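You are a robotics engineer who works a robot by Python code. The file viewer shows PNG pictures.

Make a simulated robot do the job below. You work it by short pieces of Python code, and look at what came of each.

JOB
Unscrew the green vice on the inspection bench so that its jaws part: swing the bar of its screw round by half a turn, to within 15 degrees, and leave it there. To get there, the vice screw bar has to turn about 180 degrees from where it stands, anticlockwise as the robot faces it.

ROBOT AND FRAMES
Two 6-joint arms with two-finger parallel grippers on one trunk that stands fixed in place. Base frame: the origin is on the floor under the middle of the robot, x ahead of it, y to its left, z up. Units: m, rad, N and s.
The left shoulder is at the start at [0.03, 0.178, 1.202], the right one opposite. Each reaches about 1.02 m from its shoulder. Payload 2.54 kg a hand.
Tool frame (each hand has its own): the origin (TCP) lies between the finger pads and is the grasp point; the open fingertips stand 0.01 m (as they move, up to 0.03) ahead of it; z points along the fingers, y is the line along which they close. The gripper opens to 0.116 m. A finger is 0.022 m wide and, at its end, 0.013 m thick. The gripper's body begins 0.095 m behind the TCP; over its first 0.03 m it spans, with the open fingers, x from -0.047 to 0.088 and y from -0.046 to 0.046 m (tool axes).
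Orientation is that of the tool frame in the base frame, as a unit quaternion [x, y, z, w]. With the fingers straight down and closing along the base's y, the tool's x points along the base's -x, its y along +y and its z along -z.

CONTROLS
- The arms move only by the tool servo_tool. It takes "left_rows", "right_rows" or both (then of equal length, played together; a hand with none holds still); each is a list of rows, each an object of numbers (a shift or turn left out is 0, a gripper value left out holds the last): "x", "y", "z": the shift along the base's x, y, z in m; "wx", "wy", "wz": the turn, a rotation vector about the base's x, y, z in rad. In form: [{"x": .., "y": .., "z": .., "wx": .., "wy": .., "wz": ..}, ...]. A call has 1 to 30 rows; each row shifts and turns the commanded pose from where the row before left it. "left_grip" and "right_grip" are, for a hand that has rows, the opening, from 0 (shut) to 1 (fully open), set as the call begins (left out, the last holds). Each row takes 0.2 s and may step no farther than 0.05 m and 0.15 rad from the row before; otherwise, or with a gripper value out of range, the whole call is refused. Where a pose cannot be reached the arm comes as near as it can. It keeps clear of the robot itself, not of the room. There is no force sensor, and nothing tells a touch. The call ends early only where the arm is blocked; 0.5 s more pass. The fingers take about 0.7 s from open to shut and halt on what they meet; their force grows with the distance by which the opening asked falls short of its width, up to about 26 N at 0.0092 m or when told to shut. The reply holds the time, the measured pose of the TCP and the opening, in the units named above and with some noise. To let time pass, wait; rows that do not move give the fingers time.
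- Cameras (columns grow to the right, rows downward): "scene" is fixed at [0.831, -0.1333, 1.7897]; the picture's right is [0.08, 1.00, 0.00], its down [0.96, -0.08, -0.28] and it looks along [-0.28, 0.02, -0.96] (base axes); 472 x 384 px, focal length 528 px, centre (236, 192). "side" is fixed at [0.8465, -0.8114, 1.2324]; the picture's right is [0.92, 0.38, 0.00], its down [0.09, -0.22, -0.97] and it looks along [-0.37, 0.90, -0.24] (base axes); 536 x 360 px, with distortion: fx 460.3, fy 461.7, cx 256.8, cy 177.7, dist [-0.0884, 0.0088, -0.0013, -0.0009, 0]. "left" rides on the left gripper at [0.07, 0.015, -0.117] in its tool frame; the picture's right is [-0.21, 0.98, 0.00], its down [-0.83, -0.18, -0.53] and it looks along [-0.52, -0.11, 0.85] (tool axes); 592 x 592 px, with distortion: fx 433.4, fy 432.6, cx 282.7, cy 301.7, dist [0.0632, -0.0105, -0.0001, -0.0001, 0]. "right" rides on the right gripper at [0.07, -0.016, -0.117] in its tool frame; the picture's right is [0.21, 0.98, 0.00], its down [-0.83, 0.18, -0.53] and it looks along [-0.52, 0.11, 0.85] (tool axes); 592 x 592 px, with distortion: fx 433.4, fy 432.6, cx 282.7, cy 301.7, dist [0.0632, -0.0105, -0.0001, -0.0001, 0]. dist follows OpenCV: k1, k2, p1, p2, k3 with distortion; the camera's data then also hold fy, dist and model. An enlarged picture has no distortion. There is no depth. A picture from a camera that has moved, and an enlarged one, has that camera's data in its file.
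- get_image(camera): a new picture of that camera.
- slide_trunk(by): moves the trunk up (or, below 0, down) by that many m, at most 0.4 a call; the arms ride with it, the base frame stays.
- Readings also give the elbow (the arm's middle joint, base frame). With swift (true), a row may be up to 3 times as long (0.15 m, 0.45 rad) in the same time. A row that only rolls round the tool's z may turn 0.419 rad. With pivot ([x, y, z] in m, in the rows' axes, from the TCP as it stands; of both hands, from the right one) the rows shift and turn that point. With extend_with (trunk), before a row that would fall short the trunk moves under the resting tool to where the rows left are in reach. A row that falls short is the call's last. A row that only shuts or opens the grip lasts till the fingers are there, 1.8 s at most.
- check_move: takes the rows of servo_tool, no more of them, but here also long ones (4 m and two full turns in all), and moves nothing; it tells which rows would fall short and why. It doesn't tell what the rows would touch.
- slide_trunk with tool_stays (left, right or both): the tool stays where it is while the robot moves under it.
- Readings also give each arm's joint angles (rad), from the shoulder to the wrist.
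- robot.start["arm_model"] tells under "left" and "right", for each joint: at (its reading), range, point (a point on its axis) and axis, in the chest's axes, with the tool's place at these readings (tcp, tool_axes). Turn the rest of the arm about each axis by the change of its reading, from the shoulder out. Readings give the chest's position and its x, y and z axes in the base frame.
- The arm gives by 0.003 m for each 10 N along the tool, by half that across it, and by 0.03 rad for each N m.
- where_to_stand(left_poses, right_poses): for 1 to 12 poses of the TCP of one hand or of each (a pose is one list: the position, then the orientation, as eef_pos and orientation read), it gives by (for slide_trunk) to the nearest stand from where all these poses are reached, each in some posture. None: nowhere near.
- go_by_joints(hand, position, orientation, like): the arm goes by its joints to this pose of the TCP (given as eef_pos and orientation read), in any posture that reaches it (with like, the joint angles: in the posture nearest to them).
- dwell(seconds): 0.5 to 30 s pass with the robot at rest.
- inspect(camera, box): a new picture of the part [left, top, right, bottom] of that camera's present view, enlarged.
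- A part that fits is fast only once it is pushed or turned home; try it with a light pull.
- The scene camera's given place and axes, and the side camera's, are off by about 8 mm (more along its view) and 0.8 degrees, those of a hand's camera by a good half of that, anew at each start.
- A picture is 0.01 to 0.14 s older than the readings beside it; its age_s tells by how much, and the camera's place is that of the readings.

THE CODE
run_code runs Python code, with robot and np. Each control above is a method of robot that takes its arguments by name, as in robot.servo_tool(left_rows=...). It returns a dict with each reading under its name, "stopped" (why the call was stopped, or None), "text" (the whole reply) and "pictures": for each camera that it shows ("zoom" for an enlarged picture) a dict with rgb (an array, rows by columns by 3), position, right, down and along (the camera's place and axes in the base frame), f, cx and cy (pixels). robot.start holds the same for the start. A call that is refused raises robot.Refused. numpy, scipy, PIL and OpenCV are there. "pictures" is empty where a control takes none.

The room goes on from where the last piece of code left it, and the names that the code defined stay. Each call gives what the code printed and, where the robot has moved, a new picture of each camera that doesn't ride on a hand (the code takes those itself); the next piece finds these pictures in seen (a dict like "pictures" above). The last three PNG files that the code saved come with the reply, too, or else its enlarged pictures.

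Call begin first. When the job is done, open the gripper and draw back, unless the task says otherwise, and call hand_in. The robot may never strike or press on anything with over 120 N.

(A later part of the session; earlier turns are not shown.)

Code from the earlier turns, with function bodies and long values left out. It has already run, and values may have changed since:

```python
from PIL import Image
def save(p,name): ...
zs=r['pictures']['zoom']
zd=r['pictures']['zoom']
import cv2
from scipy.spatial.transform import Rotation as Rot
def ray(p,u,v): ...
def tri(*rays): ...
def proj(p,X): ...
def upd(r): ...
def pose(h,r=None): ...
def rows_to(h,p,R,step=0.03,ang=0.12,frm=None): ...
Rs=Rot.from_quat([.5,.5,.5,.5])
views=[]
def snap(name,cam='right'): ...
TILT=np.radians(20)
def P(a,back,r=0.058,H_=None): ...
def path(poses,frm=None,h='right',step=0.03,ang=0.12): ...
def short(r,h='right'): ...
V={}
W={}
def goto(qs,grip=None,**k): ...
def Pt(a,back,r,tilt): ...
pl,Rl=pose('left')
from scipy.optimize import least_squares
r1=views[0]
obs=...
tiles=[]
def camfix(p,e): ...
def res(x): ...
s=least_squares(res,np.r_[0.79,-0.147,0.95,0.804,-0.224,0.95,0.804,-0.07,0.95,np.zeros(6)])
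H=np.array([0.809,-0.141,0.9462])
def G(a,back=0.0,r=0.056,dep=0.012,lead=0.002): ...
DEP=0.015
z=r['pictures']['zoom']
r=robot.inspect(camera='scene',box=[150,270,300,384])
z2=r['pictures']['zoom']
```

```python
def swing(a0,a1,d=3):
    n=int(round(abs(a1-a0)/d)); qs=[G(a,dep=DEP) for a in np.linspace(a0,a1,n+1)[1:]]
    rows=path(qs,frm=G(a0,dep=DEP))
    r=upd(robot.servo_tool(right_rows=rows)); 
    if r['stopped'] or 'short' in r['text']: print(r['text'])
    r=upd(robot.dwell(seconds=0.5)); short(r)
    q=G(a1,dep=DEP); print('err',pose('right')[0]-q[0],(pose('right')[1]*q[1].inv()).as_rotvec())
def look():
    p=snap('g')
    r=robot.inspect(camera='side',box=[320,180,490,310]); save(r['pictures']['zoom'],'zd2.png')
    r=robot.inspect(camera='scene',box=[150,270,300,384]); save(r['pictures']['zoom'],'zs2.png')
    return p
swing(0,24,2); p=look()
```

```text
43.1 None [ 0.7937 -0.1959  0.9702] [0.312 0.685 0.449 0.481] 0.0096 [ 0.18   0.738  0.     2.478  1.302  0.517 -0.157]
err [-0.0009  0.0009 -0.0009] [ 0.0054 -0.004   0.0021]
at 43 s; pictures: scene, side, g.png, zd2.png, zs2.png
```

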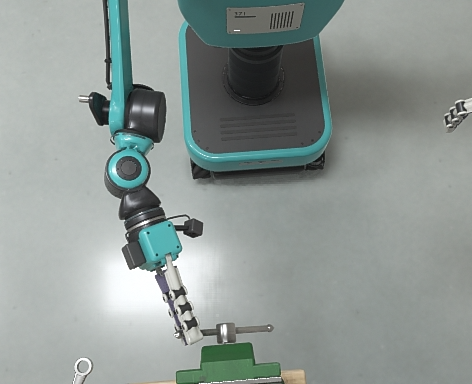

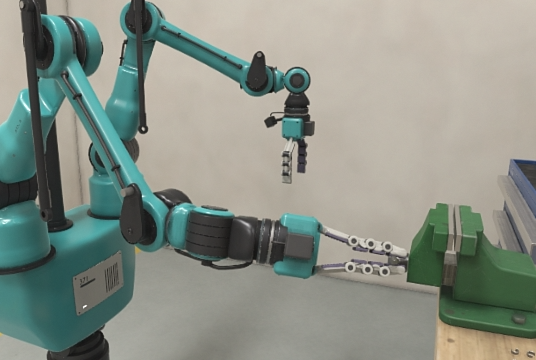

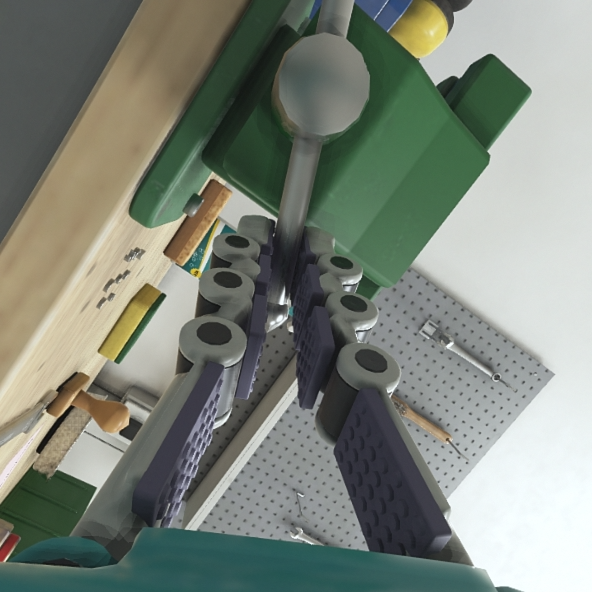

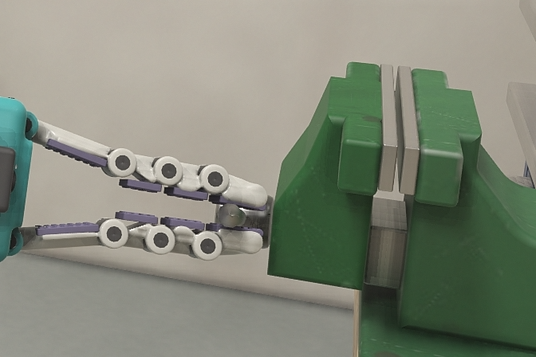

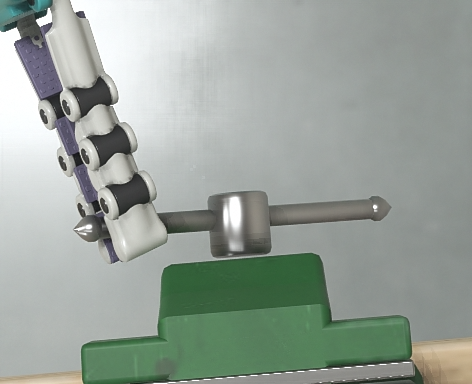

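```python
swing(24,57); swing(57,90); p=look()
```

```text
46.4 None [ 0.7934 -0.1739  0.999 ] [0.161 0.786 0.233 0.549] 0.0096 [ 0.08   0.586  0.     2.332  0.744  0.4   -0.182]
err [-0.0009  0.0004  0.0015] [-0.0015  0.0011  0.004 ]
49.7 None [ 0.7934 -0.1405  1.0086] [0.    0.82  0.001 0.572] 0.0096 [-0.068  0.539  0.     2.271 -0.178  0.356  0.19 ]
err [-0.0005  0.0005  0.0013] [0.0016 0.0036 0.0011]
at 50 s; pictures: scene, side, g.png, zd2.png, zs2.png
```

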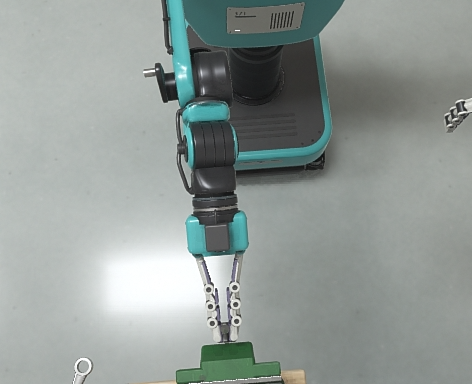

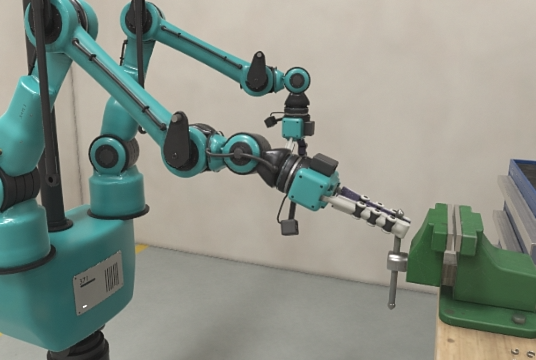

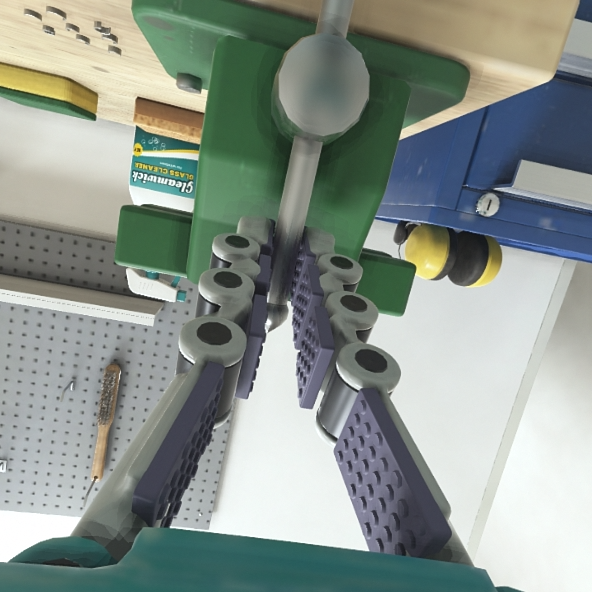

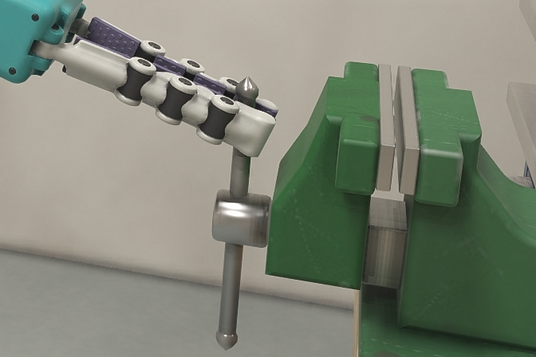

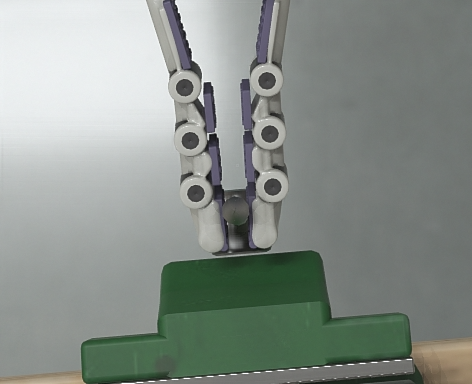

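```python
swing(90,135); swing(135,180); p=look()
```

```text
53.6 None [ 0.792  -0.0956  0.9906] [-0.218  0.758 -0.313  0.529] 0.0096 [-0.26   0.656  0.     2.349 -1.096  0.564  0.347]
err [-0.0014  0.0022  0.0012] [ 0.0027  0.0019 -0.0029]
57.5 None [ 0.7914 -0.0769  0.9475] [-0.405  0.583 -0.578  0.403] 0.0096 [-0.335  0.902  0.     2.546 -1.562  0.689 -0.003]
err [-0.0015  0.003   0.0013] [ 0.0042  0.0064 -0.0057]
at 58 s; pictures: scene, side, g.png, zd2.png, zs2.png
```

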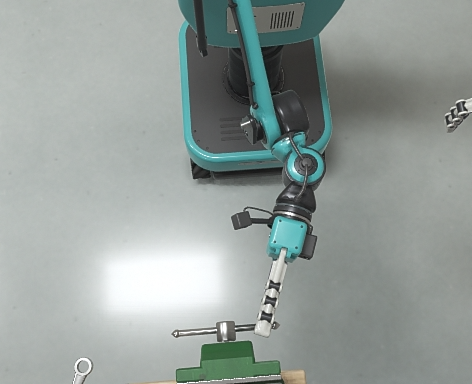

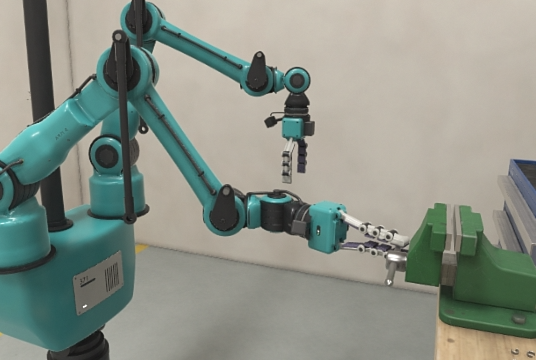

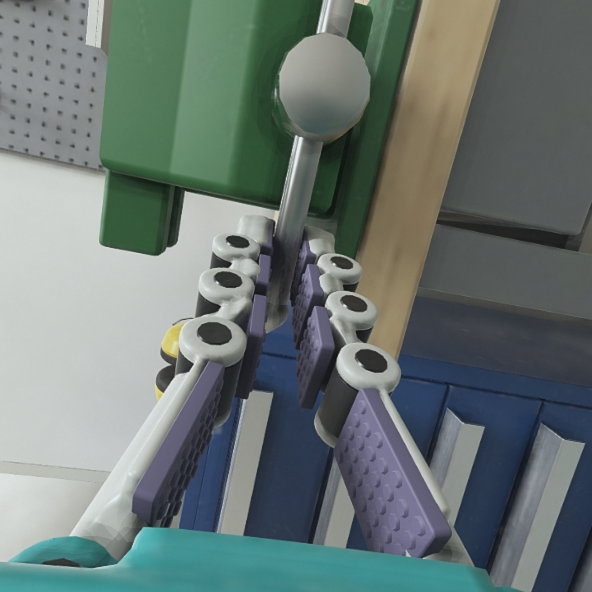

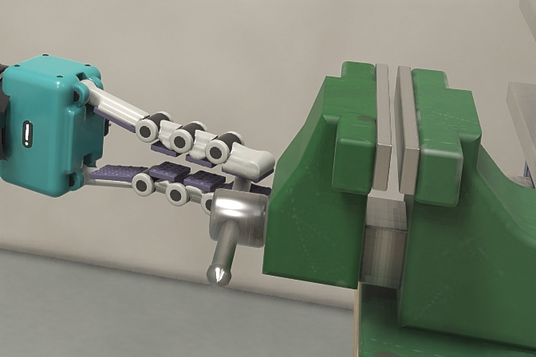

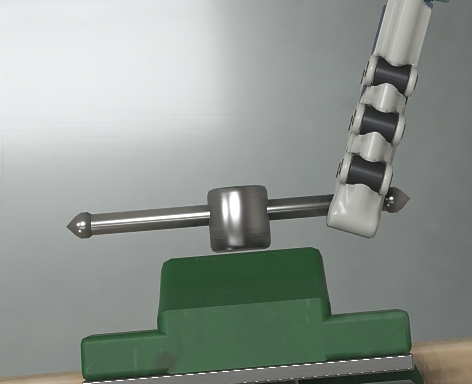

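```python
r=upd(robot.servo_tool(right_rows=[{}]*5,right_grip=0.4)); short(r)
goto([G(180,0.05,dep=DEP)],step=0.01)
goto([G(180,0.10,dep=DEP)],step=0.02)
r=upd(robot.servo_tool(right_rows=[{}]*4,right_grip=1.0))
r=upd(robot.dwell(seconds=2.0)); short(r)
pf=snap('g')
zd3=robot.inspect(camera='side',box=[360,180,536,340])['pictures']['zoom']
zs3=robot.inspect(camera='scene',box=[150,284,310,384])['pictures']['zoom']
Image.fromarray(np.concatenate([zd['rgb'],zd3['rgb']],1)).save('cmp_side.png')
Image.fromarray(np.concatenate([zs['rgb'],zs3['rgb']],1)).save('cmp_scene.png')
```

```text
59.8 None [ 0.7953 -0.0811  0.9465] [-0.406  0.583 -0.577  0.403] 0.0459 [-0.33   0.904  0.     2.543 -1.562  0.682 -0.003]
62.0 None [ 0.7438 -0.0616  0.9468] [ 0.41  -0.576  0.58  -0.406] 0.0459 [-0.391  0.85   0.     2.648 -1.576  0.735  0.   ]
63.5 None [ 0.7002 -0.0453  0.9451] [ 0.402 -0.579  0.582 -0.406] 0.0459 [-0.459  0.815  0.     2.728 -1.583  0.812  0.014]
67.1 None [ 0.7006 -0.0453  0.9449] [-0.402  0.58  -0.579  0.407] 0.1159 [-0.459  0.813  0.     2.726 -1.58   0.812  0.014]
at 67 s; pictures: scene, side, g.png, cmp_side.png, cmp_scene.png
```

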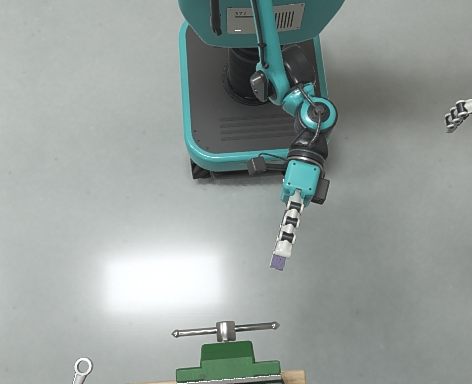

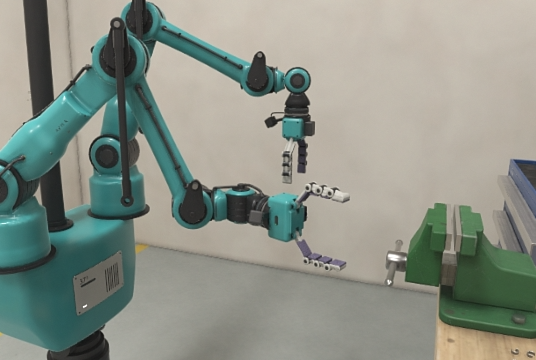

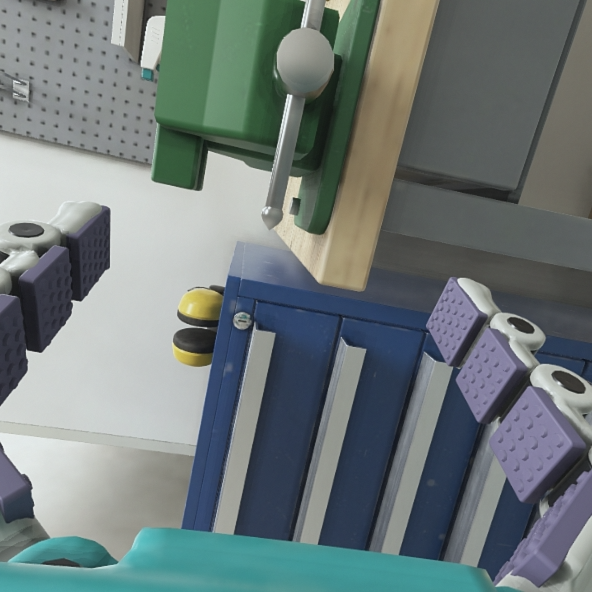

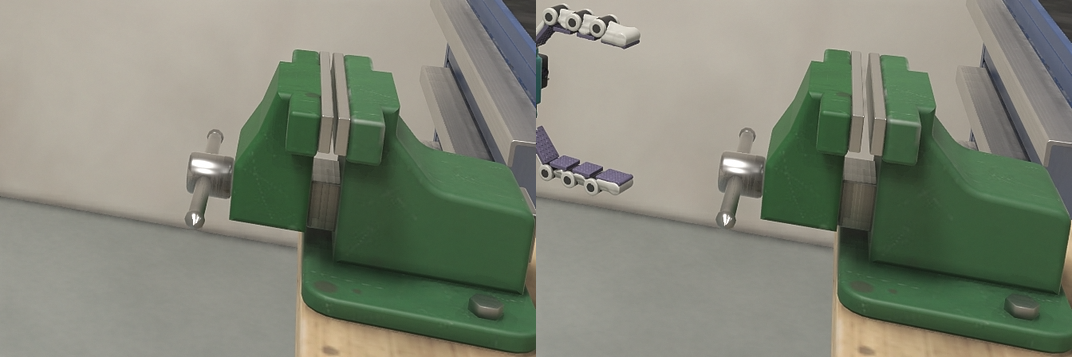

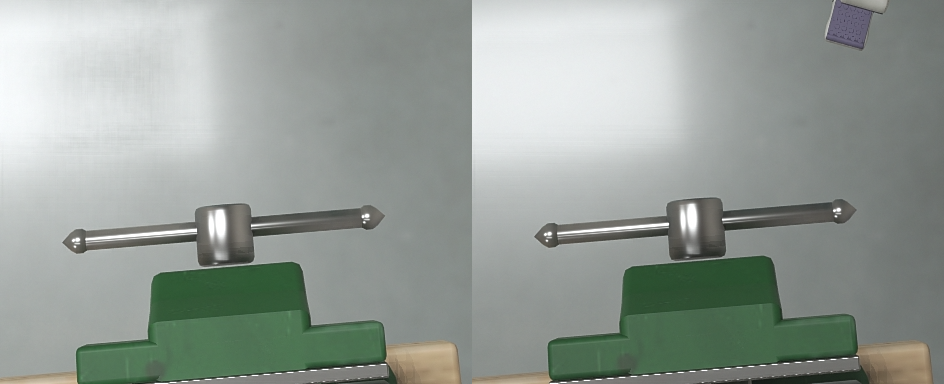

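Request:
hand_in()

```text
Handed in.
```

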